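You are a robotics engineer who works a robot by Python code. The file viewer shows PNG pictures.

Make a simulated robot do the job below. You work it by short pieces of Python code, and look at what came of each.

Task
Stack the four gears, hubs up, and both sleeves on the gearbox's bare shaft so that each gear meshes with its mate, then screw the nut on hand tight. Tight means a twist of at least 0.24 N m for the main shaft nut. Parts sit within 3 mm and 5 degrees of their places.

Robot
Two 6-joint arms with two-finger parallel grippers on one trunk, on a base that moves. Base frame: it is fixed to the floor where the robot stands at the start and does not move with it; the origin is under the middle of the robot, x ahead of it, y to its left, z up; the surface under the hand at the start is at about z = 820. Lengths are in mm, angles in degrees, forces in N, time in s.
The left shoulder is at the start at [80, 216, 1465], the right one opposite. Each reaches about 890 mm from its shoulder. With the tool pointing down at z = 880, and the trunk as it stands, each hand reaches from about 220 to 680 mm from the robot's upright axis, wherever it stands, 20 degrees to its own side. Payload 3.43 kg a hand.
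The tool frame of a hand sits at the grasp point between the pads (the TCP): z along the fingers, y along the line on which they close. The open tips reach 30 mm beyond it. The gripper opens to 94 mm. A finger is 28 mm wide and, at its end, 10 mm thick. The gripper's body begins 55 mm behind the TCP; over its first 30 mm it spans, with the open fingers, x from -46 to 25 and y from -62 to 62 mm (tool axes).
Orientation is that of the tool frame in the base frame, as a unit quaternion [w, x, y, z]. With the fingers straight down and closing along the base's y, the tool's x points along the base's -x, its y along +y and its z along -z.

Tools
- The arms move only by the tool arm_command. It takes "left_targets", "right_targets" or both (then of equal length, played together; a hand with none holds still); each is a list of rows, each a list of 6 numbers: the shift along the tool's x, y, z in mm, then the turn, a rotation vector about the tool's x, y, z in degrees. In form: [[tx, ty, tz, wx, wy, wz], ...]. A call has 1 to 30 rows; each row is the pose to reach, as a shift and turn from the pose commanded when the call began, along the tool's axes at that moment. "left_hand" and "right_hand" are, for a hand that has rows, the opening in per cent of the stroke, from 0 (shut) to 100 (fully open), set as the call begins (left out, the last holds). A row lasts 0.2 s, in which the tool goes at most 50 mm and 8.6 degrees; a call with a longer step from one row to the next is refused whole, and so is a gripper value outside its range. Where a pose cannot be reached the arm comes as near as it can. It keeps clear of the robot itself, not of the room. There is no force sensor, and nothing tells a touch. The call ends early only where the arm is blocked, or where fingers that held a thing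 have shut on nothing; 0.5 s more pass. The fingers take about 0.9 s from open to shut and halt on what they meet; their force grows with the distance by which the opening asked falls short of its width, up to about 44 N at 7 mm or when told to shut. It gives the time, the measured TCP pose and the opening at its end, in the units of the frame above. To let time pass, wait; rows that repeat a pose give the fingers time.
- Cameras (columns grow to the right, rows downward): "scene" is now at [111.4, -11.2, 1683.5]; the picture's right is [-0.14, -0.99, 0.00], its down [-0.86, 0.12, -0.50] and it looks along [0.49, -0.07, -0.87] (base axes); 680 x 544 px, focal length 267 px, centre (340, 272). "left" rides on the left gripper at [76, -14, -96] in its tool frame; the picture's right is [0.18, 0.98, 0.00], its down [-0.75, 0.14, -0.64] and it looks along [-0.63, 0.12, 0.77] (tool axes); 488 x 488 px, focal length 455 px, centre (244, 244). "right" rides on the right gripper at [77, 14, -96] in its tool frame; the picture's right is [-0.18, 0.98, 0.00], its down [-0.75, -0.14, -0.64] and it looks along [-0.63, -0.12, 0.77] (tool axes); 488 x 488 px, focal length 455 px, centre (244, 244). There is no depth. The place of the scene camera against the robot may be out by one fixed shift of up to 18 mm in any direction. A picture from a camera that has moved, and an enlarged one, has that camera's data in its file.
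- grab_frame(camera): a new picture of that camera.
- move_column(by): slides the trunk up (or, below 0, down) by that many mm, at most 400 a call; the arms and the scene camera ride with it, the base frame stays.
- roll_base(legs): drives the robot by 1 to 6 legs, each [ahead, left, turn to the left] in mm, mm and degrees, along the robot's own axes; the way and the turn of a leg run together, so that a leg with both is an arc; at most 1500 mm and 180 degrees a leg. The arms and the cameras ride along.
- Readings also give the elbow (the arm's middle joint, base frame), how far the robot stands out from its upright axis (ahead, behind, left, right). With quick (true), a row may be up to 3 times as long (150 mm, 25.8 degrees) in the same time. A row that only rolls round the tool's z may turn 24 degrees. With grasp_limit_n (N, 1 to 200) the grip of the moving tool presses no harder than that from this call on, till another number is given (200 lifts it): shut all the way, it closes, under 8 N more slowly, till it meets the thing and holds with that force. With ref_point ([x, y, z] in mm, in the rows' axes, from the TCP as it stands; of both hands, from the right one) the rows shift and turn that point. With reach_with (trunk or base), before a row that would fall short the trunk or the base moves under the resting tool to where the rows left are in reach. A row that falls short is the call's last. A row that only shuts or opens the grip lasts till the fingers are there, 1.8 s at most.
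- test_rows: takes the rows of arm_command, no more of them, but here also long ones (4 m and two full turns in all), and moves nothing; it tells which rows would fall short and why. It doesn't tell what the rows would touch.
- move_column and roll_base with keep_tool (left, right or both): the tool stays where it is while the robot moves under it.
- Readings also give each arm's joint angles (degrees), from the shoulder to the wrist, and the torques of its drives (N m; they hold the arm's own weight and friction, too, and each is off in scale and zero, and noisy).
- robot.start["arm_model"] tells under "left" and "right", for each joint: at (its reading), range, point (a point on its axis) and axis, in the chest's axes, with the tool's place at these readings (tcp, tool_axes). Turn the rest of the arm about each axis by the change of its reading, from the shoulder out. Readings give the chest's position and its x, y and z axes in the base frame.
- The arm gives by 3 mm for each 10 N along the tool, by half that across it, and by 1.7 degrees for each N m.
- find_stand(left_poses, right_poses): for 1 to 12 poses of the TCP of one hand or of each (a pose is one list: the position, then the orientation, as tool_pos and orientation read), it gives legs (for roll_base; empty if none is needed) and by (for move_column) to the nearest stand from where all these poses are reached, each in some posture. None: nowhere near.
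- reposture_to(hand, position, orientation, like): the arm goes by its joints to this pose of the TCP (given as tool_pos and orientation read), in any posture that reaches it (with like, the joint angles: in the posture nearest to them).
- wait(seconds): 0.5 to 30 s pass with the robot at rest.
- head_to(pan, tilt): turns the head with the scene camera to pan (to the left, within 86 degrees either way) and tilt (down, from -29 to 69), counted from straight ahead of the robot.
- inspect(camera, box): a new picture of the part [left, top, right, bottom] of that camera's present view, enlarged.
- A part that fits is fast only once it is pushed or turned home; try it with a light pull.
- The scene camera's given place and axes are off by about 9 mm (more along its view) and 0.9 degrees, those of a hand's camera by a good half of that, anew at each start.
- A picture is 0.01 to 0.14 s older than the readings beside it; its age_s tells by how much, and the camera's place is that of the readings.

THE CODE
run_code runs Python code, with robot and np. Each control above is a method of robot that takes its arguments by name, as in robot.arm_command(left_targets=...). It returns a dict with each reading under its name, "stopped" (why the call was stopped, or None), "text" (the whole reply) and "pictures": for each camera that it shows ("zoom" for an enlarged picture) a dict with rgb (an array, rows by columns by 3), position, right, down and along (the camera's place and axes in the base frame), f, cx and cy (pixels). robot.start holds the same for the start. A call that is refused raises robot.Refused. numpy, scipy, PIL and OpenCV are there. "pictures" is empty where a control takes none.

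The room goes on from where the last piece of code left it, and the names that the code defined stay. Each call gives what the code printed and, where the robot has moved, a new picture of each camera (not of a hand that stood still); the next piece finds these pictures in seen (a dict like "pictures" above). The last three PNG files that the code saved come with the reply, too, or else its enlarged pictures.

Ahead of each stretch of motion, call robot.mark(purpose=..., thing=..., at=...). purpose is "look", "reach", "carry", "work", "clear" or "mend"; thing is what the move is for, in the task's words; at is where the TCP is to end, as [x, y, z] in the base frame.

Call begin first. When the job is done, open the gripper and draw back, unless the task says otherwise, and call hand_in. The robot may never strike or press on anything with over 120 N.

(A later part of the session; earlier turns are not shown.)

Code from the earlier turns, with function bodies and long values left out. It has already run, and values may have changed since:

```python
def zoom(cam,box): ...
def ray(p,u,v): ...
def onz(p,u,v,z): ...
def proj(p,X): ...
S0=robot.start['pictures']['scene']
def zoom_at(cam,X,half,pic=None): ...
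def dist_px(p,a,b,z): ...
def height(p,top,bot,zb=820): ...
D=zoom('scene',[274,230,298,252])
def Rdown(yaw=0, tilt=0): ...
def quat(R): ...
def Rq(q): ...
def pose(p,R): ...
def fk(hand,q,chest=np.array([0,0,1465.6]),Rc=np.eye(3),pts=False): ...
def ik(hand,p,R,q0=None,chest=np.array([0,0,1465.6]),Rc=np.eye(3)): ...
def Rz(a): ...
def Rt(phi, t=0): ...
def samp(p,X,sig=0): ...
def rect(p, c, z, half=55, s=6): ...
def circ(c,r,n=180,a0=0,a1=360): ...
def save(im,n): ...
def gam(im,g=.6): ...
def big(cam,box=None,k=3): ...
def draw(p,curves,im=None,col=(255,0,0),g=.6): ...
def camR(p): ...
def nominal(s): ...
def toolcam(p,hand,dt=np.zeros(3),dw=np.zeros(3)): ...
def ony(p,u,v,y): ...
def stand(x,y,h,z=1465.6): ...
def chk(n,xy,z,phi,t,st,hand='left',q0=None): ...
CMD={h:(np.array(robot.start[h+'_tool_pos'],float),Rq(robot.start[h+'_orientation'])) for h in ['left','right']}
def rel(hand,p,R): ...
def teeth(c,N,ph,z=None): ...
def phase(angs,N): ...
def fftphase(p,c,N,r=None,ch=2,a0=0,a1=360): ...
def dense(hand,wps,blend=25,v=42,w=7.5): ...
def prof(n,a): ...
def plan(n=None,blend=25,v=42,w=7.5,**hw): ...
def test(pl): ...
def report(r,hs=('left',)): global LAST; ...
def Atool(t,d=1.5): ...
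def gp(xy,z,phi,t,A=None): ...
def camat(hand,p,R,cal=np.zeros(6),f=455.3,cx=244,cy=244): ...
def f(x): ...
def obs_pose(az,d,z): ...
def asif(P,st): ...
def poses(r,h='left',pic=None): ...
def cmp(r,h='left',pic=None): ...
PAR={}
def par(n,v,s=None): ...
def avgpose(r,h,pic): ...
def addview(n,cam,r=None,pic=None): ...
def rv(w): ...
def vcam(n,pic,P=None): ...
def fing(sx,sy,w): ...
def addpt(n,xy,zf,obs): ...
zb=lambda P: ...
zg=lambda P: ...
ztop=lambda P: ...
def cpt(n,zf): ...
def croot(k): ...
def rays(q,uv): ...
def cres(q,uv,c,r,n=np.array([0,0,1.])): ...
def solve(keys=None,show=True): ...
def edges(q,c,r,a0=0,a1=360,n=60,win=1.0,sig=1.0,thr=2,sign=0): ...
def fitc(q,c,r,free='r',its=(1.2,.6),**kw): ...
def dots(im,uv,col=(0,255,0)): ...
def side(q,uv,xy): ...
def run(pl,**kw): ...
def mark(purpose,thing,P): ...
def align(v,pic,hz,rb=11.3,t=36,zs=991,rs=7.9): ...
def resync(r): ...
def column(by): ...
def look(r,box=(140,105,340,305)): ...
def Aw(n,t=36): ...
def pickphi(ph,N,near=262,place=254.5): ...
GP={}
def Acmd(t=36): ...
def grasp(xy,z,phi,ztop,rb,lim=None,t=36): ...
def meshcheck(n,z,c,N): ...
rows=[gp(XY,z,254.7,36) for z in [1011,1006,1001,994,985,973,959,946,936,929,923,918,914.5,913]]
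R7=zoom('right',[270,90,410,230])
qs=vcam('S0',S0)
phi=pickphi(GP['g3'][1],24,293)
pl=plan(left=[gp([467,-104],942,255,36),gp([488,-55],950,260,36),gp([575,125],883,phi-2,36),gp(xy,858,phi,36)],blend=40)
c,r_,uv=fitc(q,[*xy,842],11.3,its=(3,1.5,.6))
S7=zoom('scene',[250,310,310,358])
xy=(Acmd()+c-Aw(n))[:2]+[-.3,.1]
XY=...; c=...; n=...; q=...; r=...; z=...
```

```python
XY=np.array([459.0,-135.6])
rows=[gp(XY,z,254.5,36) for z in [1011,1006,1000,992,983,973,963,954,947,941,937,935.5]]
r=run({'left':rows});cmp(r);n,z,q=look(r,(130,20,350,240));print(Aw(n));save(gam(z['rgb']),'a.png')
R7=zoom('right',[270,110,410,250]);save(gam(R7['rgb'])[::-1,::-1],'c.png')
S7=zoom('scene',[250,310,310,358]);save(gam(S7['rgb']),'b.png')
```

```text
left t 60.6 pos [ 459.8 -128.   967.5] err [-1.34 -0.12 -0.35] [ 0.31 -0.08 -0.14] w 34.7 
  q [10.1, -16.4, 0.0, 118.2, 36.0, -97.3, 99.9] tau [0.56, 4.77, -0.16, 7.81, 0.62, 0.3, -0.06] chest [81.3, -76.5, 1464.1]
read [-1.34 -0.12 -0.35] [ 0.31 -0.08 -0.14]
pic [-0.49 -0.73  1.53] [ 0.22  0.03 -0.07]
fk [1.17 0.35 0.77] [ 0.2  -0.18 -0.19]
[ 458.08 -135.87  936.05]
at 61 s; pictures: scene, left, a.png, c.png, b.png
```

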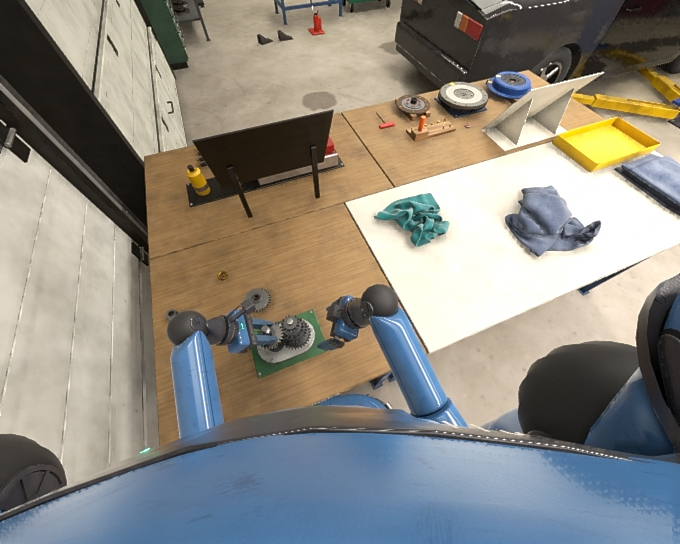

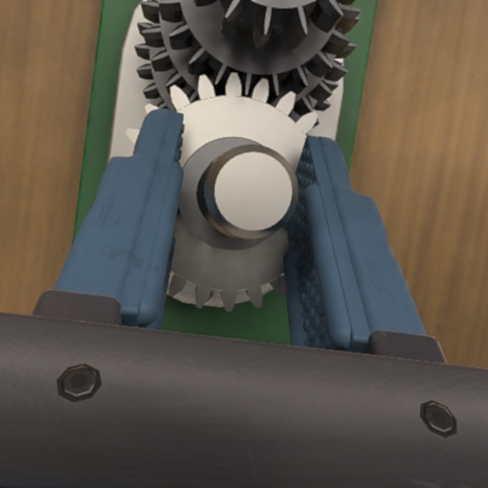

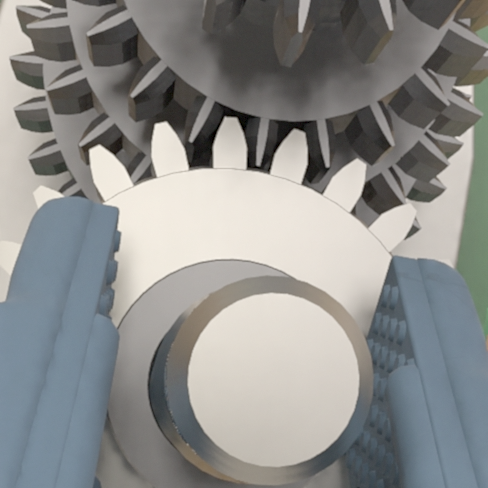

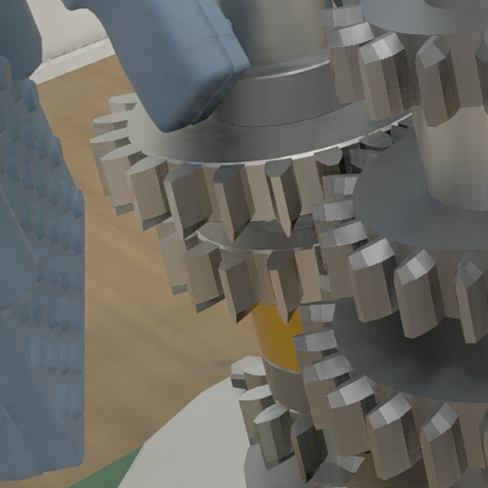

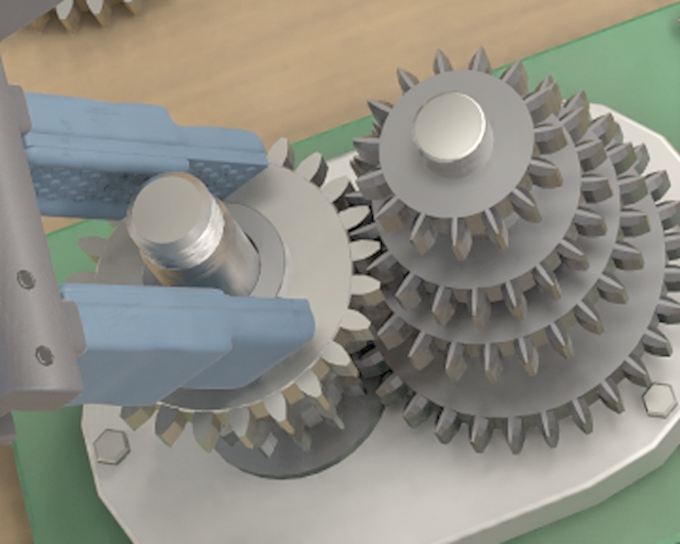

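```python
phi=305;xy=np.array([800.6,-107.8])
pl=plan(left=[gp([468,-103],962,255,36),gp([510,-65],968,260,36),gp([775,-105],875,phi-2,36),gp(xy,847,phi,36)],blend=40);test(pl)
print(robot.test_rows(left_targets=[rel('left',*pl['left'][-1]),rel('left',*gp(xy,819,phi,36))])['text'])
mark('clear','24-tooth gear',gp([485,-80],966,255,36))
run({'left':[CMD['left']]},left_hand=60)
mark('reach','short sleeve',gp(xy,822,phi,36))
r=run(pl);cmp(r)
n,z,q=look(r);c,r_,uv=fitc(q,[*xy,830],12,its=(3,1.5,.6),sign=1);print(Aw(n),c,r_,len(uv))
c3,r3,uv3=fitc(q,c,17.5);print(c3,r3)
save(dots(dots(gam(z['rgb']),uv),uv3),'a.png')
S7=zoom('scene',[250,310,310,358]);save(gam(S7['rgb']),'b.png')
```

```text
12 rows: every row is in reach
every row is in reach
left t 61.5 pos [ 459.7 -127.8  967.4] err [-1.44  0.08 -0.45] [ 0.   -0.04 -0.12] w 56.4 
  q [10.3, -16.4, 0.0, 118.1, 36.2, -97.2, 99.8] tau [-0.37, 2.56, -0.25, 6.36, 0.19, -0.11, -0.09] chest [78.6, -76.5, 1464.3]
left t 64.4 pos [ 794.5 -100.1  879.5] err [-1.51  1.14  0.15] [ 0.01 -0.14  0.02] w 56.7 
  q [20.7, 22.3, 0.0, 56.4, 30.6, -56.1, 121.6] tau [-0.27, 22.72, -0.2, 9.07, 0.54, 0.49, -0.02] chest [78.8, -76.7, 1464.3]
read [-1.51  1.14  0.15] [ 0.01 -0.14  0.02]
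pic [-0.36  1.19  1.59] [0.05 0.02 0.07]
fk [-1.84  1.16 -0.36] [ 0.1  -0.01  0.01]
[ 799.71 -106.61  847.87] [ 800.65 -107.8   830.  ] 12.112638420742591 60
[ 800.66 -107.8   830.  ] 17.427931161354426
at 64 s; pictures: scene, left, a.png, b.png
```

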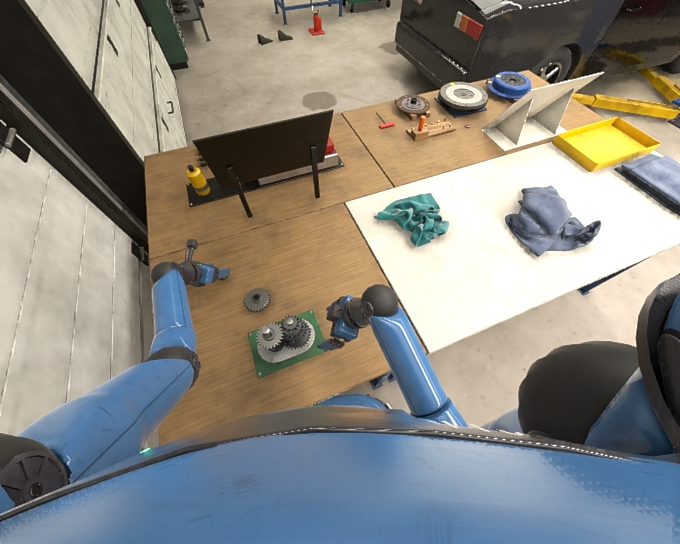

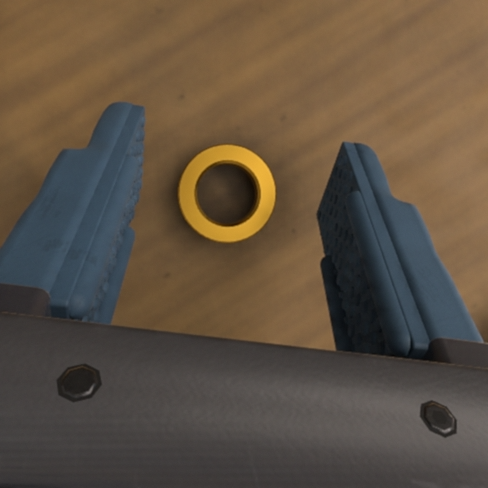

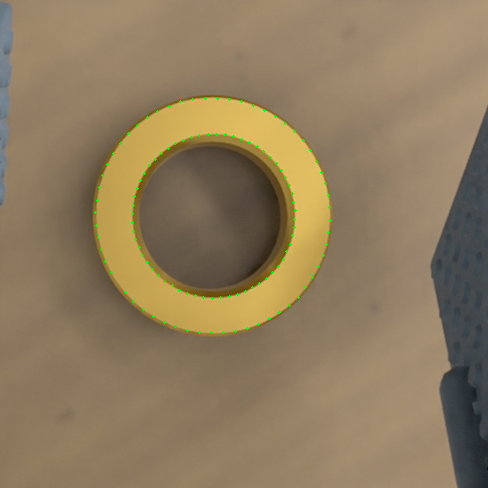

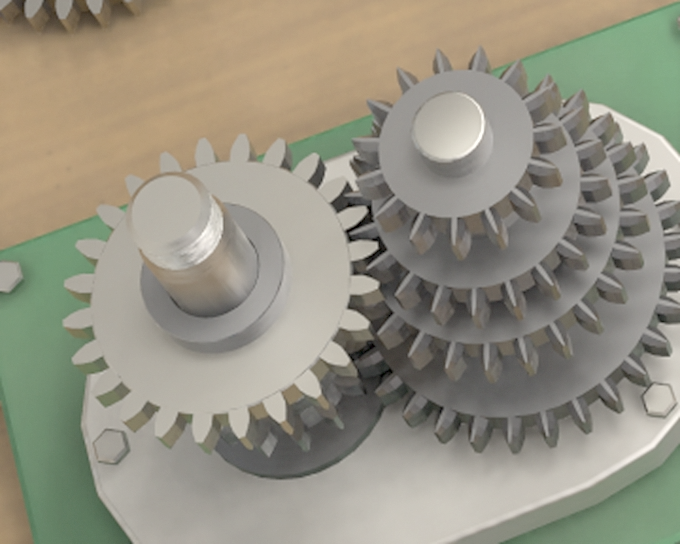

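```python
xy=(Acmd()+c-Aw(n))[:2]
r,n,z,q,c=grasp(xy,821.3,phi,830,12.05,lim=28);ZG=z
if 32<r['left_width']<36:
    off=Rz(255-phi)@(c-Aw(n));print('off',off)
    XY=np.array([459.3,-136.0])-off[:2];tg=gp(XY,1001,255,36)
    mark('carry','short sleeve',gp(XY,945,255,36))
    r=run(plan(left=[gp([790,-108],855,phi,36),gp([525,-122],1013,260,36),tg],blend=50));cmp(r);n,z,q=look(r,(120,85,360,325))
    c,c2=align(n,z,9,12.05);save(np.hstack([gam(ZG['rgb']),gam(z['rgb'])]),'c.png')
```

```text
left t 65.3 pos [ 795.8 -102.9  853. ] err [-1.15 -0.48 -0.65] [ 0.01 -0.14  0.02] w 56.7 
  q [20.5, 24.7, 0.0, 47.8, 33.0, -50.6, 117.6] tau [-0.03, 23.23, -0.17, 8.9, 0.52, 0.42, -0.03] chest [80.3, -76.6, 1464.4]
[ 801.35 -108.73  830.  ] 11.984945145918584 60 [0.4  0.68 8.95]
left t 66.9 pos [ 795.5 -102.4  852.8] err [-1.45  0.02 -0.85] [ 0.14  0.04 -0.11] w 34.3 
  q [20.5, 24.7, 0.0, 47.8, 33.0, -50.6, 117.6] tau [-0.01, 24.14, -0.16, 8.57, 0.64, 0.45, -0.06] chest [80.2, -76.6, 1464.4]
[ 800.41 -108.35  830.  ] 11.994457251863501 57 [-0.2   0.55  9.16]
off [0.29 0.5  9.16]
left t 69.8 pos [ 459.1 -128.9 1032.3] err [-1.98 -0.14 -1.05] [ 0.06 -0.41  0.09] w 34.3 
  q [10.0, -14.7, 0.0, 128.5, 37.4, -106.2, 107.8] tau [0.56, 6.64, -0.25, 8.45, 0.94, 0.24, -0.07] chest [80.3, -76.7, 1464.4]
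read [-1.98 -0.14 -1.05] [ 0.06 -0.41  0.09]
pic [ 0.33  0.42 -0.24] [ 0.19 -0.24  0.23]
fk [ 0.05  0.55 -0.61] [ 0.06 -0.37  0.13]
A [ 458.39 -136.29 1000.33] part [ 458.64 -135.81 1009.33] 12.004042200853664 60 shaft [ 458.   -136.15  991.  ] 8.01062667189815 60 move by [-0.64 -0.34]
at 70 s; pictures: scene, left, a.png, c.png
```

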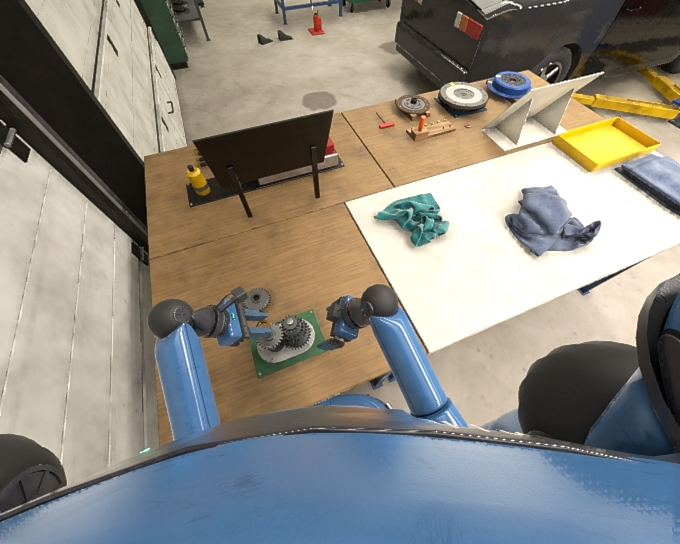

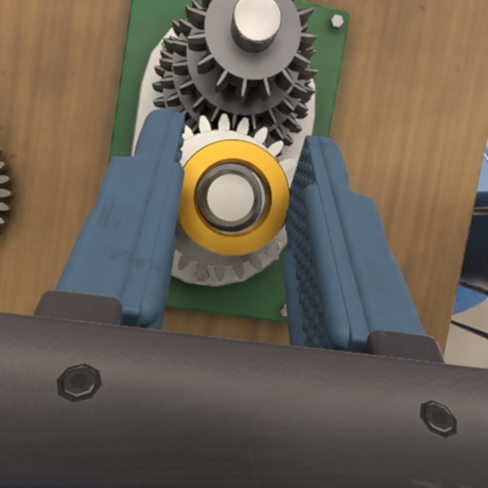

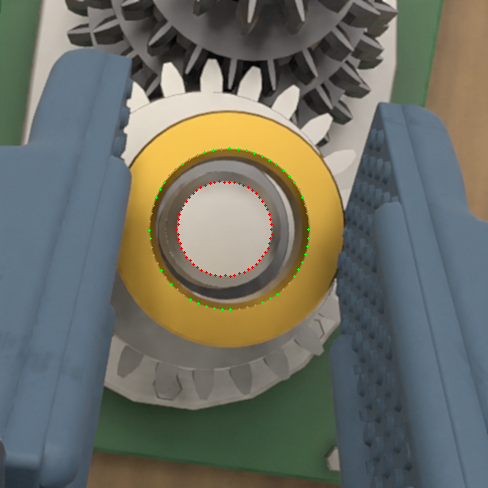

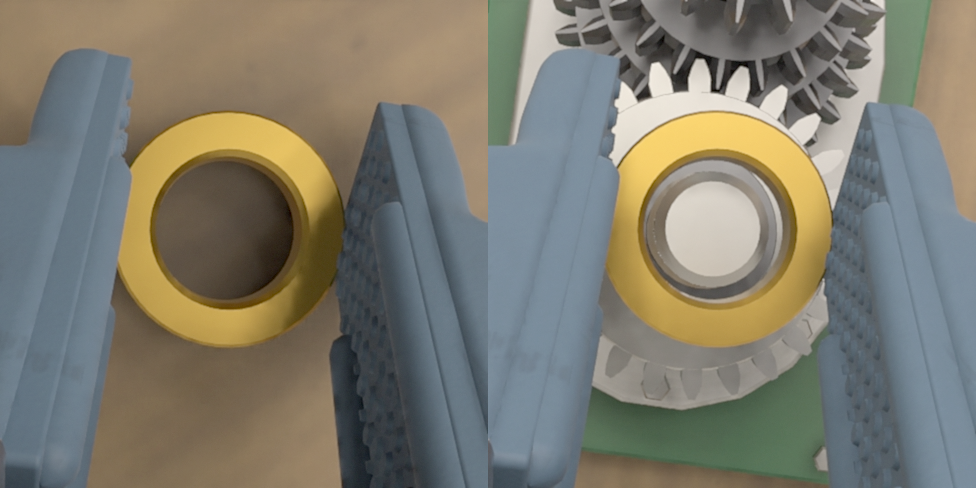

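```python
XY=XY+[-.4,-.1]
rows=[gp(XY,z,255,36) for z in [998,993,986,977,967,957,950,946.5,945.7]]
r=run({'left':rows});n,z,q=look(r);print(Aw(n))
R7=zoom('right',[270,150,410,290]);save(gam(R7['rgb'])[::-1,::-1],'c.png')
if abs(Aw(n)[2]-945.7)<2.5 and not r['stopped']:
    phi=pickphi(GP['g4'][1]-.15,29,264);xy=np.array([638.2,-162.0])
    pl=plan(left=[gp([468,-103],970,255,36),gp([520,-85],975,256,36),gp([622,-150],888,phi-1,36),gp(xy,858,phi,36)],blend=40)
    mark('clear','short sleeve',gp([485,-92],973,255,36))
    run({'left':[CMD['left']]},left_hand=60)
    mark('reach','largest gear',gp(xy,833,phi,36))
    r=run(pl);cmp(r)
    n,z,q=look(r,(80,45,400,365));c,r_,uv=fitc(q,[*xy,842],11.3,its=(3,1.5,.6));print(Aw(n),c,r_,len(uv),fftphase(q,[*c[:2],832],29))
    save(dots(gam(z['rgb']),uv),'a.png')
    S7=zoom('scene',[250,310,310,358]);save(gam(S7['rgb']),'b.png')
```

```text
left t 71.7 pos [ 460.  -126.9  979.2] err [-0.68  1.96  1.15] [-0.01 -0.32  0.07] w 34.3 
  q [10.0, -16.6, 0.0, 120.2, 36.2, -98.0, 101.6] tau [-0.03, 3.35, -0.17, 6.07, 0.0, 0.04, -0.08] chest [78.8, -76.5, 1463.4]
[ 457.96 -135.03  947.08]
left t 72.5 pos [ 459.  -128.8  976.8] err [-1.68  0.06 -1.25] [-0.1  -0.21  0.12] w 56.1 
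  q [10.0, -16.7, 0.0, 119.9, 36.1, -97.7, 101.4] tau [-0.04, 4.49, -0.19, 9.13, 0.82, 0.31, -0.08] chest [80.4, -75.2, 1463.6]
left t 74.8 pos [ 638.2 -154.   889. ] err [-0.81  0.03 -1.35] [ 0.05 -0.16  0.09] w 56.1 
  q [14.5, 9.0, 0.0, 77.4, 35.8, -81.5, 95.4] tau [-0.28, 16.6, -0.19, 8.95, 0.73, 0.24, -0.03] chest [80.0, -75.2, 1463.7]
read [-0.81  0.03 -1.35] [ 0.05 -0.16  0.09]
pic [-2.01 -0.35 -0.42] [ 0.11 -0.08  0.16]
fk [-0.78  1.38 -1.37] [ 0.07 -0.15  0.14]
[ 636.88 -162.12  857.1 ] [ 636.98 -162.43  842.  ] 11.248170905683544 60 (np.float64(-2.9634035537865726), np.float64(17.243103234886565))
at 75 s; pictures: scene, left, c.png, a.png, b.png
```

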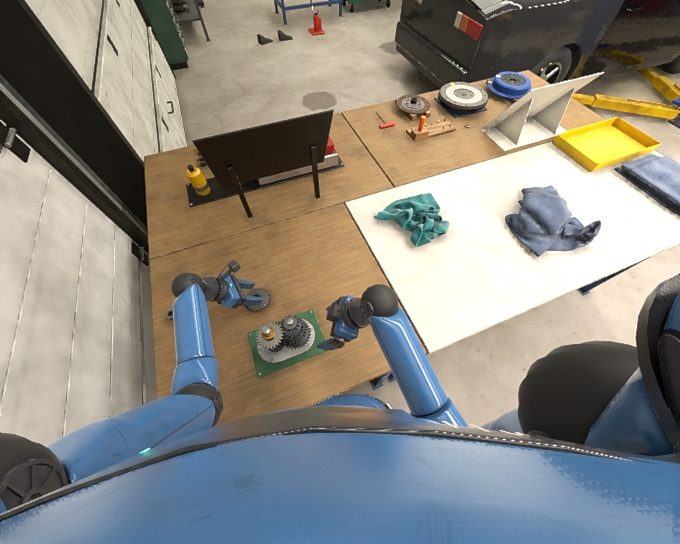

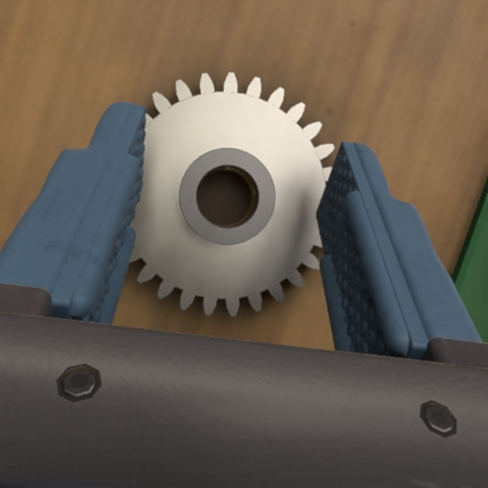

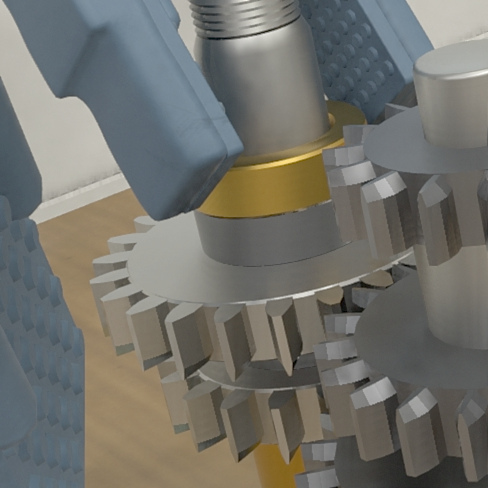

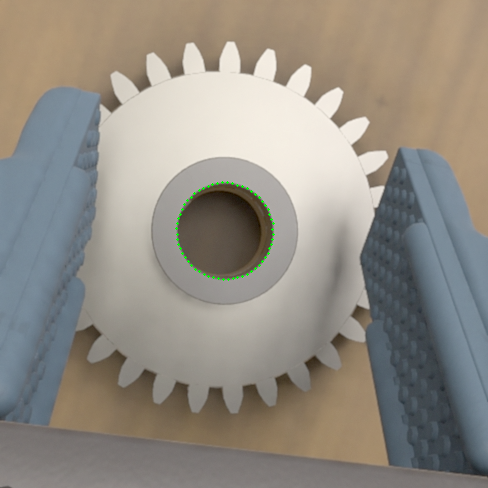

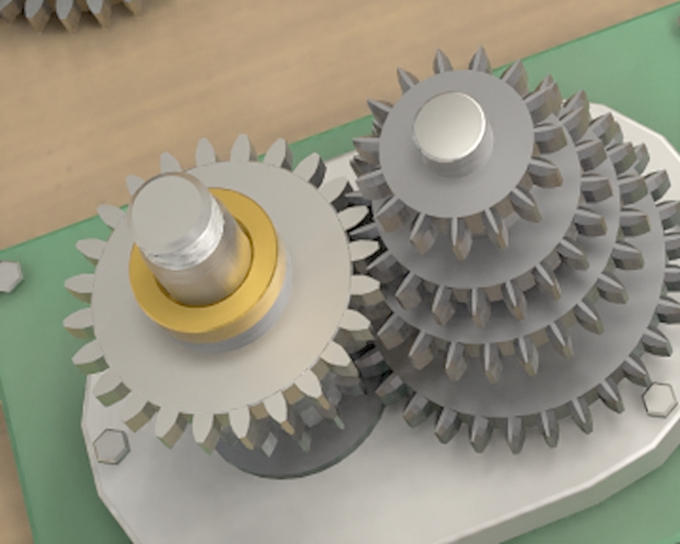

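```python
xy=(Acmd()+c-Aw(n))[:2]+[-.3,.1]
r,n,z,q,c=grasp(xy,833.2,phi,842,11.3,lim=40);ZG=z
if 32<r['left_width']<36:
    off=Rz(255-phi)@(c-Aw(n));print('off',off)
    XY=np.array([459.0,-136.0])-off[:2];tg=gp(XY,1014,254.6,36)
    mark('carry','largest gear',gp(XY,967,254.6,36))
    r=run(plan(left=[gp([632,-160,],872,phi,36),gp([545,-147],1024,258,36),tg],blend=50));cmp(r);n,z,q=look(r,(120,85,360,325))
    c,c2=align(n,z,9.5);meshcheck(n,z,c,29)
```

```text
left t 75.7 pos [ 638.2 -153.2  864.9] err [-0.62  1.04 -0.65] [ 0.05 -0.16  0.09] w 56.1 
  q [14.5, 9.9, 0.0, 71.9, 36.3, -77.8, 92.7] tau [-0.26, 17.67, -0.2, 8.21, 0.74, 0.2, -0.07] chest [80.3, -75.2, 1463.7]
[ 638.05 -162.11  842.  ] 11.270298415590537 59 [ 0.32 -0.14  8.8 ]
left t 77.4 pos [ 639.7 -153.7  865.1] err [ 0.88  0.54 -0.45] [ 0.13 -0.04  0.22] w 34.6 
  q [14.5, 10.0, 0.0, 71.8, 36.2, -77.8, 92.7] tau [-0.33, 18.9, -0.13, 9.85, 1.1, 0.32, -0.02] chest [80.5, -75.2, 1463.7]
[ 638.83 -162.61  842.  ] 11.330910065463971 60 [ 0.09 -0.13  8.6 ]
off [ 0.07 -0.14  8.6 ]
left t 80.4 pos [ 459.1 -126.9 1047. ] err [-1.96  1.23  0.65] [ 0.32 -0.16  0.05] w 34.6 
  q [9.8, -13.9, 0.0, 130.7, 37.9, -109.0, 109.6] tau [0.04, 7.71, -0.13, 10.18, 1.4, 0.61, -0.08] chest [80.7, -75.3, 1463.7]
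read [-1.96  1.23  0.65] [ 0.32 -0.16  0.05]
pic [-1.09  0.58  0.53] [ 0.41 -0.09  0.05]
fk [-1.75  1.65  0.27] [ 0.33 -0.17  0.03]
A [ 457.48 -134.74 1014.54] part [ 457.63 -134.92 1024.04] 11.30480203750941 55 shaft [ 458.7  -134.86  991.  ] 7.989006731887159 60 move by [1.07 0.06]
gap at 254.48275862068962 0.0
at 80 s; pictures: scene, left, a.png, b.png, c.png
```

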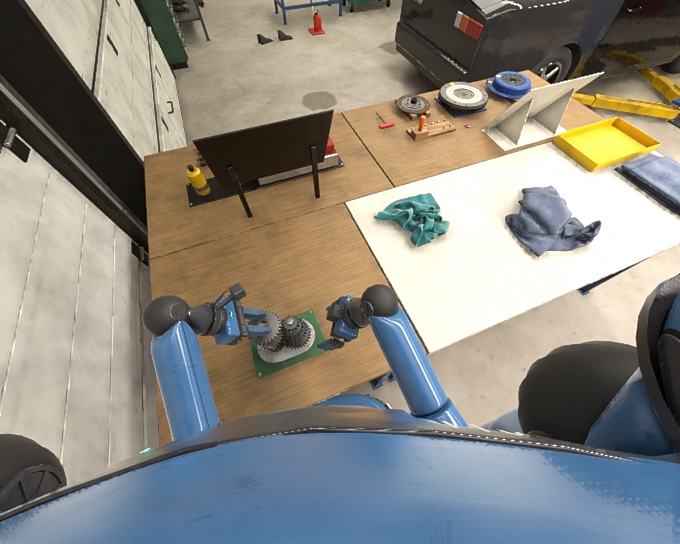

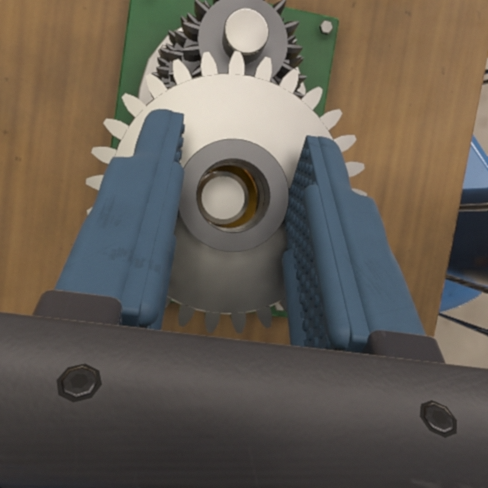

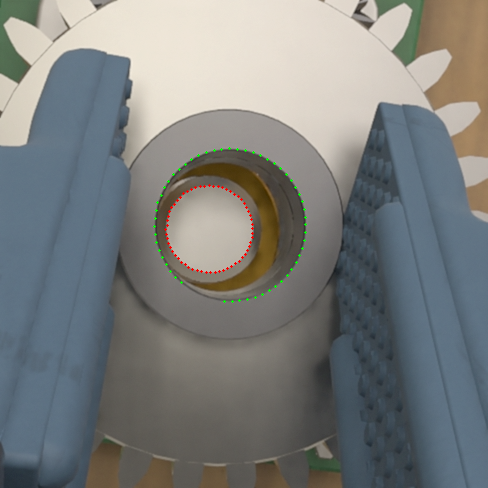

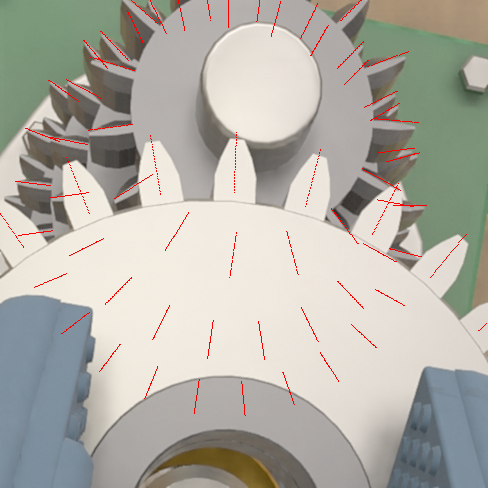

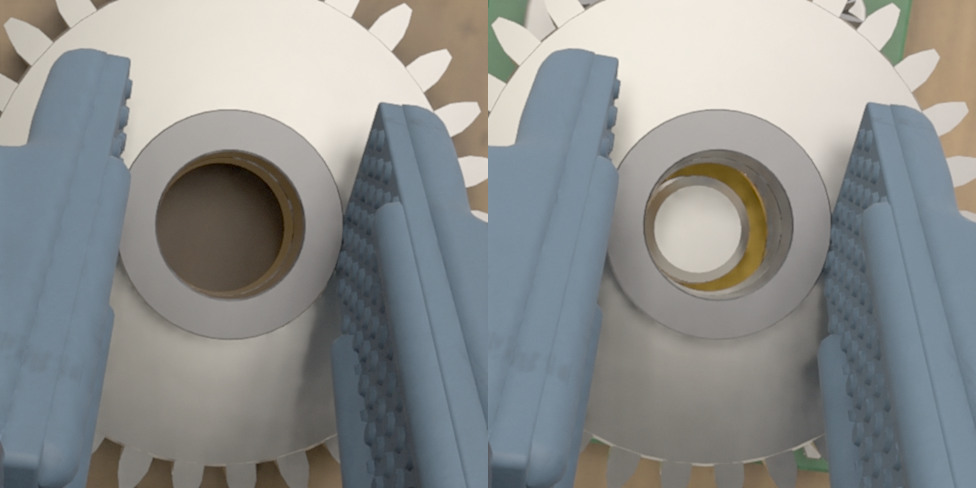

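```python
XY=XY+[.8,0]
rows=[gp(XY,z,254.7,36) for z in [1011,1006,1000,993,986,979,973,969,967.5]]
r=run({'left':rows});cmp(r);n,z,q=look(r,(120,0,360,240));print(Aw(n));save(gam(z['rgb']),'a.png')
R7=zoom('right',[260,180,420,340]);save(gam(R7['rgb'])[::-1,::-1],'c.png')
qd=vcam('S0',D)
hx=np.array([onz(qd,*uv,835) for uv in [(261,268),(301,211),(375,208),(412,259),(373,313),(297,318)]]);cn=hx.mean(0);print(cn,np.linalg.norm(hx-cn,axis=1),np.degrees(np.arctan2(*(hx-cn)[:,1::-1].T))%60,height(qd,(297,318),(305,350)),height(qd,(373,313),(380,346)))
N2=zoom('scene',[160,304,184,326]);save(gam(N2['rgb']),'b.png')
ST=stand(80,-76,-29.6,1464)
for zz in [1464,1505]:
  for z_ in [980,1005]:
    for ph in [0,100,200,300]: chk('sh',PAR['ms'],z_+3,ph,0,stand(80,-76,-29.6,zz))
for ph in [200,260,320]: chk('nut',PAR['nut'],824,ph,0,ST)
```

```text
left t 82.4 pos [ 460.6 -127.4 1001.5] err [-1.25  0.73  1.65] [ 0.17 -0.14 -0.04] w 34.6 
  q [10.1, -15.7, 0.0, 123.5, 36.6, -101.9, 103.8] tau [0.82, 6.3, -0.2, 9.08, 0.91, 0.43, -0.1] chest [79.9, -75.1, 1463.8]
read [-1.25  0.73  1.65] [ 0.17 -0.14 -0.04]
pic [-0.27  0.27  1.89] [ 0.22 -0.14 -0.04]
fk [-0.48  1.76  0.95] [ 0.15 -0.18 -0.01]
[ 459.05 -135.25  969.24]
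[759.43  90.63 835.  ] [18.28 18.8  18.39 18.3  18.35 18.43] [27.43 25.42 27.25 25.63 26.5  26.94] 12.988154780712648 13.355667859798018
sh 983 0 0 [ -16.   -8.    0.  125.    0. -115. -134.] 9.9 elbow [ 245.   84. 1100.] wrist [ 455. -131. 1208.]
sh 983 100 0 [ -16.   -8.    0.  125.    0. -115.  -34.] 9.9 elbow [ 245.   84. 1100.] wrist [ 455. -131. 1208.]
sh 983 200 0 [ -16.   -8.    0.  125.    0. -115.   66.] 9.9 elbow [ 245.   84. 1100.] wrist [ 455. -131. 1208.]
sh 983 300 0 [ -16.   -8.    0.  125.    0. -115.  166.] 9.9 elbow [ 245.   84. 1100.] wrist [ 455. -131. 1208.]
sh 1008 0 0 [ -16.   -9.    0.  128.    0. -115. -134.] 27.2 elbow [ 241.   87. 1100.] wrist [ 449. -125. 1221.]
sh 1008 100 0 [ -16.   -9.    0.  128.    0. -115.  -34.] 27.2 elbow [ 241.   87. 1100.] wrist [ 449. -125. 1221.]
sh 1008 200 0 [ -16.   -9.    0.  128.    0. -115.   66.] 27.2 elbow [ 241.   87. 1100.] wrist [ 449. -125. 1221.]
sh 1008 300 0 [ -16.   -9.    0.  128.    0. -115.  166.] 27.2 elbow [ 241.   87. 1100.] wrist [ 449. -125. 1221.]
sh 983 0 0 [ -16.   -9.    0.  119.    0. -110. -134.] 0.0 elbow [ 241.   87. 1141.] wrist [ 459. -135. 1215.]
sh 983 100 0 [ -16.   -9.    0.  119.    0. -110.  -34.] 0.0 elbow [ 241.   87. 1141.] wrist [ 459. -135. 1215.]
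sh 983 200 0 [ -16.   -9.    0.  119.    0. -110.   66.] 0.0 elbow [ 241.   87. 1141.] wrist [ 459. -135. 1215.]
sh 983 300 0 [ -16.   -9.    0.  119.    0. -110.  166.] 0.0 elbow [ 241.   87. 1141.] wrist [ 459. -135. 1215.]
sh 1008 0 0 [ -16.   -8.    0.  123.    0. -115. -134.] 0.0 elbow [ 246.   82. 1141.] wrist [ 459. -135. 1240.]
sh 1008 100 0 [ -16.   -8.    0.  123.    0. -115.  -34.] 0.0 elbow [ 246.   82. 1141.] wrist [ 459. -135. 1240.]
sh 1008 200 0 [ -16.   -8.    0.  123.    0. -115.   66.] 0.0 elbow [ 246.   82. 1141.] wrist [ 459. -135. 1240.]
sh 1008 300 0 [ -16.   -8.    0.  123.    0. -115.  166.] 0.0 elbow [ 246.   82. 1141.] wrist [ 459. -135. 1240.]
nut 824 200 0 [ 32.  28.   0.  49.   0. -77.  18.] 0.0 elbow [ 459.   80. 1162.] wrist [ 760.   91. 1056.]
nut 824 260 0 [ 32.  28.   0.  49.   0. -77.  78.] 0.0 elbow [ 459.   80. 1162.] wrist [ 760.   91. 1056.]
nut 824 320 0 [ 32.  28.   0.  49.   0. -77. 138.] 0.0 elbow [ 459.   80. 1162.] wrist [ 760.   91. 1056.]
at 82 s; pictures: scene, left, a.png, c.png, b.png
```

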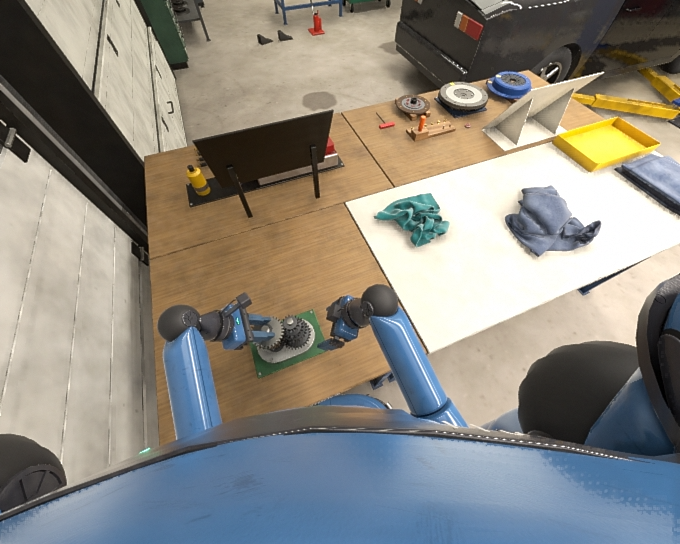

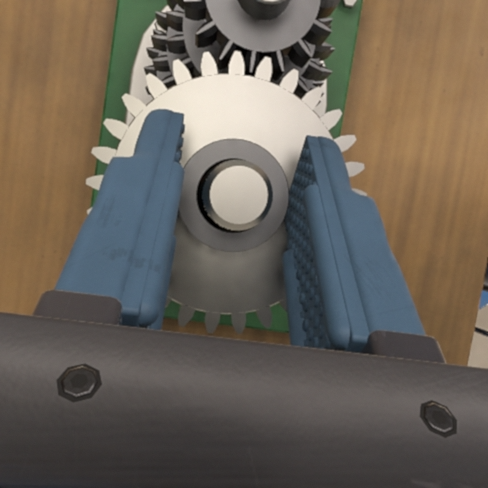

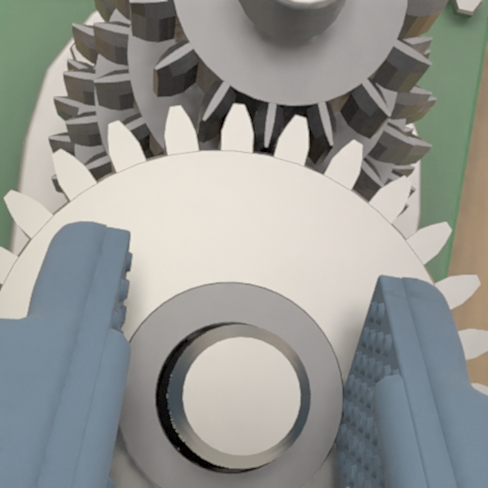

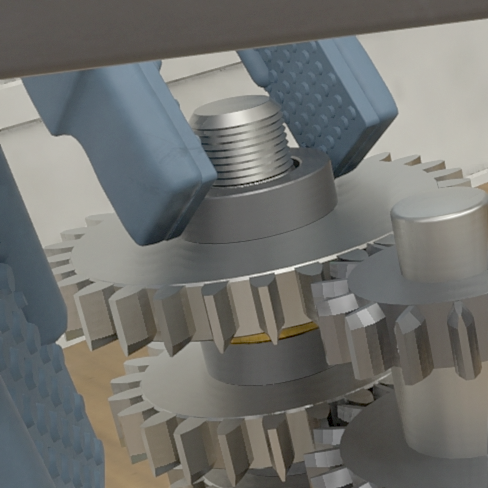

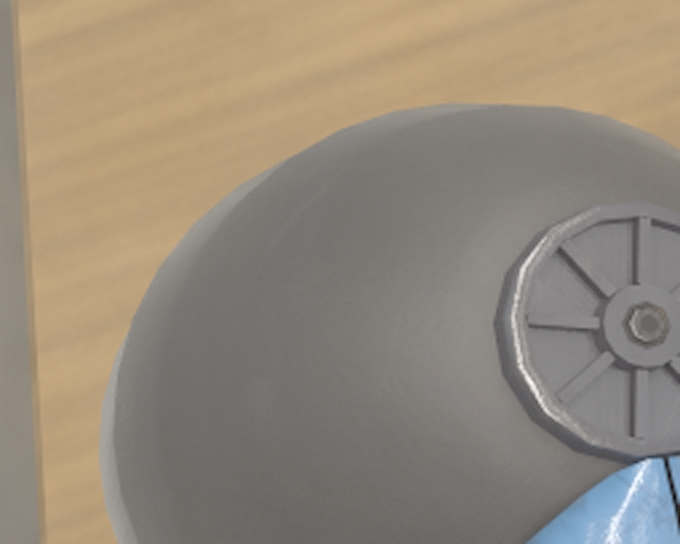

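```python
phi=266.4;xy=np.array([761.3,89.7])
pl=plan(left=[gp([467,-108],995,255,36),gp([520,-70],1000,257,31),gp([735,75],880,phi-1,3),gp(xy,846,phi,0)],blend=40);test(pl)
mark('clear','largest gear',gp([485,-95],998,255,36))
run({'left':[CMD['left']]},left_hand=60)
mark('reach','nut',gp(xy,822,phi,0))
r=run(pl);cmp(r)
n,z,q=look(r,(130,60,330,260))
def hexa(c,r,ph):
    a=np.radians(ph+60*np.arange(7));V=np.array(c,float)+r*np.stack([np.cos(a),np.sin(a),0*a],1)
    return np.vstack([np.linspace(V[i],V[i+1],60) for i in range(6)])
c,r_,uv=fitc(q,[760.4,90,833.2],10.1,its=(3,1.5,.6),sign=1);print(Aw(n,0),c,r_,len(uv))
save(dots(draw(q,[hexa(c,18.45,26.4),hexa(c-[0,0,13.2],18.45,26.4)]),uv),'a.png')
S7=zoom('scene',[246,306,306,354]);save(gam(S7['rgb']),'b.png')
RB2=big('right',[170,60,430,330],4);save(gam(RB2['rgb'])[::-1,::-1],'c.png');addview('R2','right',r,RB2)
```

```text
13 rows: every row is in reach
left t 83.2 pos [ 460.2 -127.8 1000.6] err [-1.65  0.33  0.75] [-0.01 -0.14 -0.12] w 56.1 
  q [10.3, -15.8, 0.0, 123.4, 36.8, -101.9, 103.6] tau [0.23, 3.42, -0.18, 7.41, 0.47, 0.11, -0.11] chest [80.2, -75.3, 1463.8]
left t 86.3 pos [758.9  91.  876.6] err [-2.4  1.3  0.6] [ 0.08 -0.08 -0.37] w 56.6 
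  q [31.8, 26.1, 0.0, 57.1, 0.0, -83.1, 83.9] tau [-0.59, 23.7, -0.26, 8.68, 0.04, 0.12, -0.03] chest [80.2, -75.3, 1463.7]
read [-2.4  1.3  0.6] [ 0.08 -0.08 -0.37]
pic [-1.63  1.3   1.9 ] [ 0.09 -0.08 -0.12]
fk [-1.68  2.98 -0.51] [ 0.01 -0.11 -0.25]
[759.33  91.04 847.25] [762.86  91.49 833.2 ] 10.058548217902139 60
at 86 s; pictures: scene, left, a.png, b.png, c.png
```

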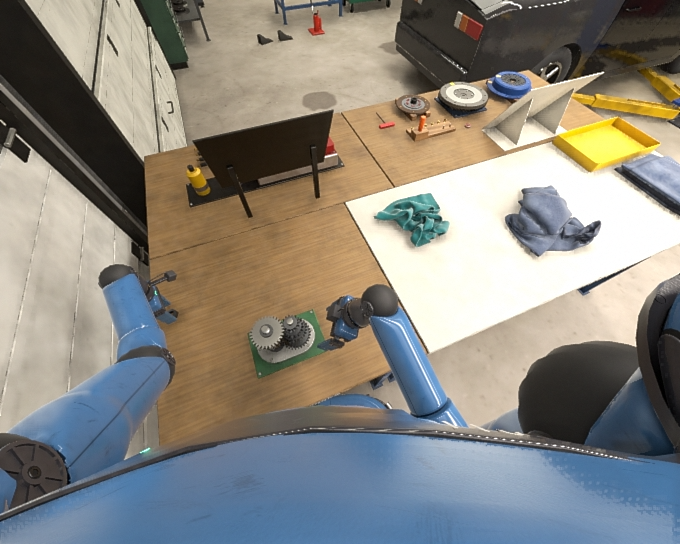

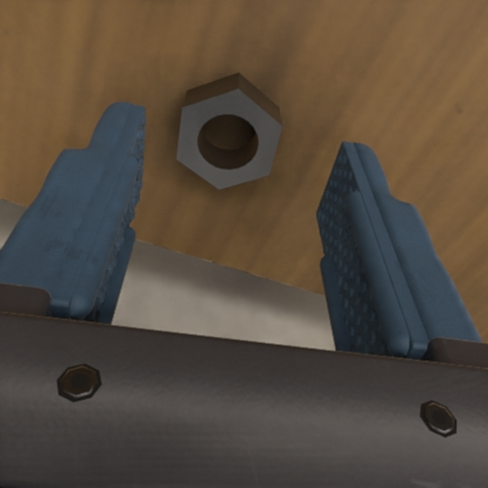

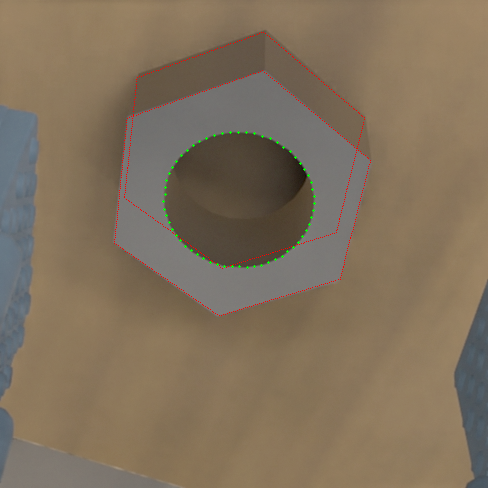

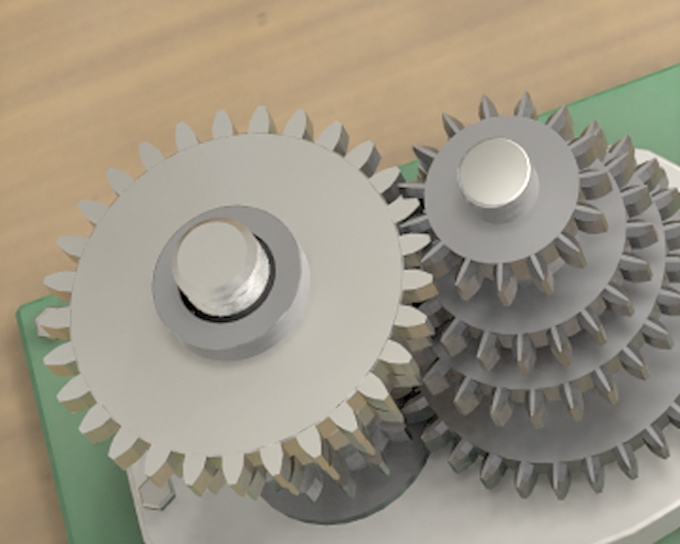

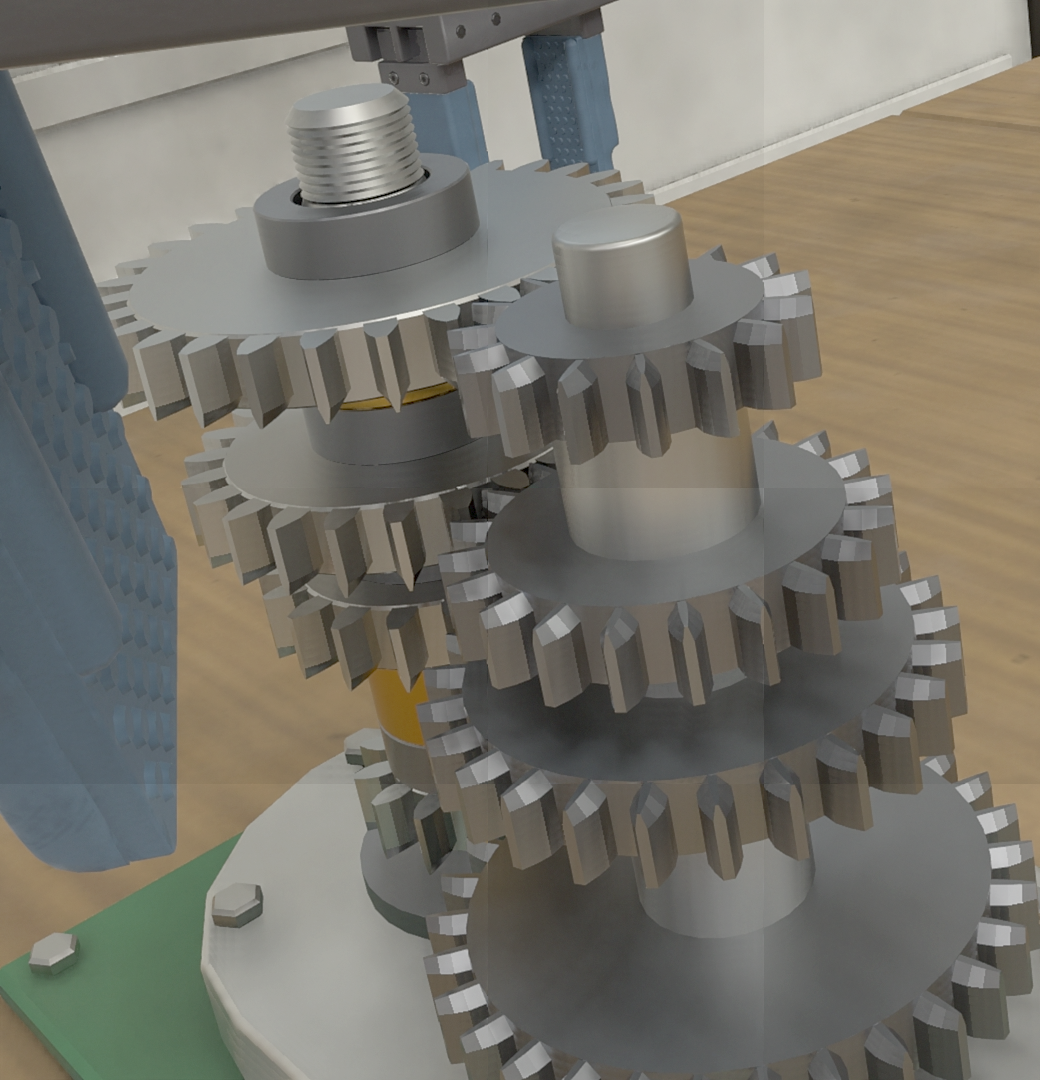

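```python
CMD['left']=(CMD['left'][0]+[-1.5,1.0,.6],CMD['left'][1])
xy=(Acmd(0)+c-Aw(n,0))[:2];phi=266.6
tg=gp(xy,822,phi,0)
r=run(plan(left=[tg],v=20));n,z,q=look(r,(130,100,330,300))
c,r_,uv=fitc(q,[*Aw(n,0)[:2],833.2],10.06,free='z',its=(3,1.5,.6),sign=1);d=c-Aw(n,0);print(Aw(n,0),c,len(uv),d)
if len(uv)>40 and np.linalg.norm(d[:2])<1.5:
    r=run({'left':[tg]},left_hand=0,grasp_limit_n=25);n,z,q=look(r,(130,100,330,300))
    c,r_,uv=fitc(q,c,10.06,free='z',its=(2,1,.6),sign=1);d=c-Aw(n,0);print(Aw(n,0),c,len(uv),d)
ZG=z
save(dots(draw(q,[hexa(c,18.45,26.4),hexa(c-[0,0,13.2],18.45,26.4)]),uv),'a.png')
```

```text
left t 87.3 pos [762.9  92.9 851.4] err [-0.43  1.75 -0.6 ] [ 0.  0. -0.] w 56.6 
  q [31.9, 28.6, 0.0, 48.3, 0.0, -76.8, 84.3] tau [0.12, 25.65, -0.16, 7.84, 0.17, 0.17, -0.08] chest [80.2, -75.3, 1463.7]
[762.77  92.24 821.32] [762.96  91.6  832.25] 60 [ 0.19 -0.64 10.93]
left t 89.2 pos [762.7  92.6 850.9] err [-0.63  1.45 -1.1 ] [ 0.08  0.08 -0.  ] w 31.6 
  q [31.9, 28.7, 0.0, 48.0, 0.0, -76.7, 84.3] tau [-0.38, 24.27, -0.28, 8.33, 0.06, 0.01, -0.03] chest [80.0, -75.2, 1463.7]
[762.64  92.41 820.45] [762.6   91.76 831.89] 60 [-0.04 -0.65 11.44]
at 89 s; pictures: scene, left, a.png
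```

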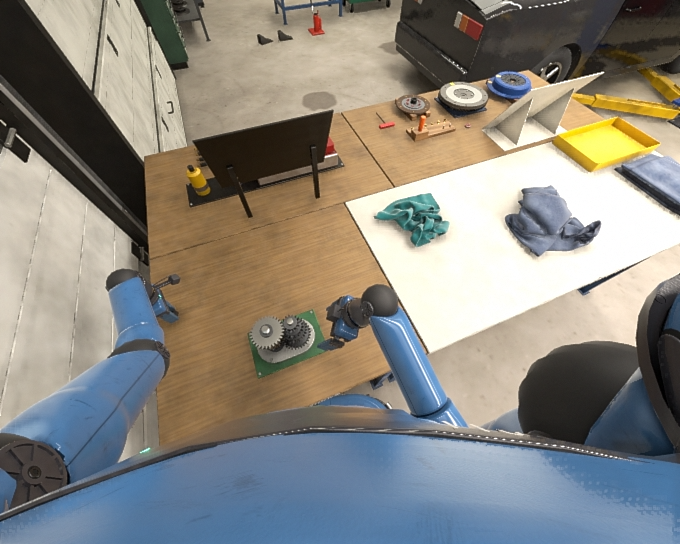

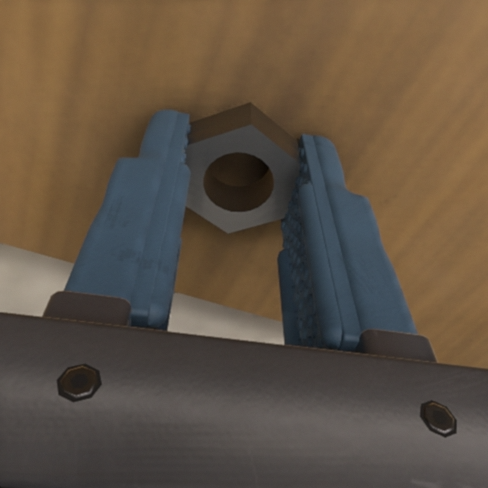

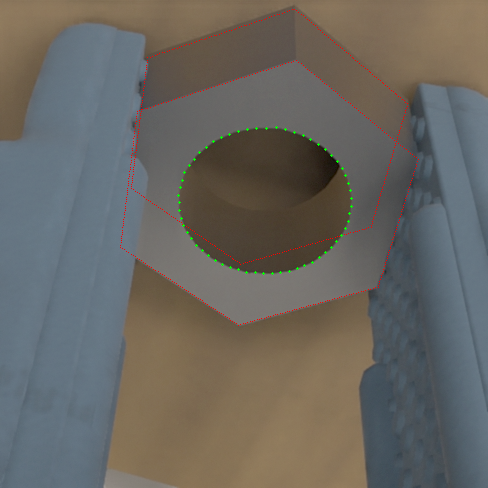

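```python
AN=np.array([.6,0,30.]);XY=np.array([458.6,-135.5]);PH=298
mark('carry','nut',gp(XY,991,PH,0,AN))
r=column(42)
p,R=avgpose(r,'left',r['pictures']['left']);dz=p[2]-CMD['left'][0][2];print('dz',dz)
CMD['left']=(CMD['left'][0]+[0,0,dz*.7],CMD['left'][1])
pl=plan(left=[gp([530,-90],1006,292,0,AN),gp(XY,1000,PH,0,AN)],blend=50);test(pl)
r=run(pl);cmp(r);n,z,q=look(r,(130,60,330,260))
save(gam(z['rgb']),'a.png')
R7=zoom('right',[270,160,390,280]);save(gam(R7['rgb'])[::-1,::-1],'c.png')
```

```text
left t 90.4 pos [762.4  92.9 892.7] err [-0.93  1.75 -1.3 ] [ 0.  0. -0.] w 31.6 
  q [31.9, 28.7, 0.0, 48.0, 0.0, -76.7, 84.3] tau [0.17, 24.74, -0.13, 8.69, 0.11, -0.01, -0.06] chest [81.1, -76.2, 1505.9]
right t 90.4 pos [ 354.1 -277.4 1042.6] err [ 0.37 -1.52 -2.82] [-0.01  0.02  0.08] w 94.0 
  q [-18.8, -16.5, 0.0, 126.5, 24.2, -92.2, -46.5] tau [0.07, 2.95, 0.46, 5.58, 0.44, 0.18, 0.08] chest [81.1, -76.2, 1505.9]
dz -1.1191449294752829
12 rows: every row is in reach
left t 93.2 pos [ 457.3 -134.  1028.6] err [-1.02  0.97 -1.4 ] [-0.22 -0.14 -0.26] w 31.6 
  q [-15.9, -8.9, 0.0, 122.1, 0.0, -113.0, 163.3] tau [-0.47, 9.35, -0.19, 8.48, 0.11, 0.16, -0.03] chest [80.7, -76.2, 1506.0]
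read [-1.02  0.97 -1.4 ] [-0.22 -0.14 -0.26]
pic [ 0.26  0.51 -0.64] [-0.17 -0.08 -0.13]
fk [-0.04  1.94 -1.53] [-0.14 -0.14 -0.15]
at 93 s; pictures: scene, right, left, a.png, c.png
```

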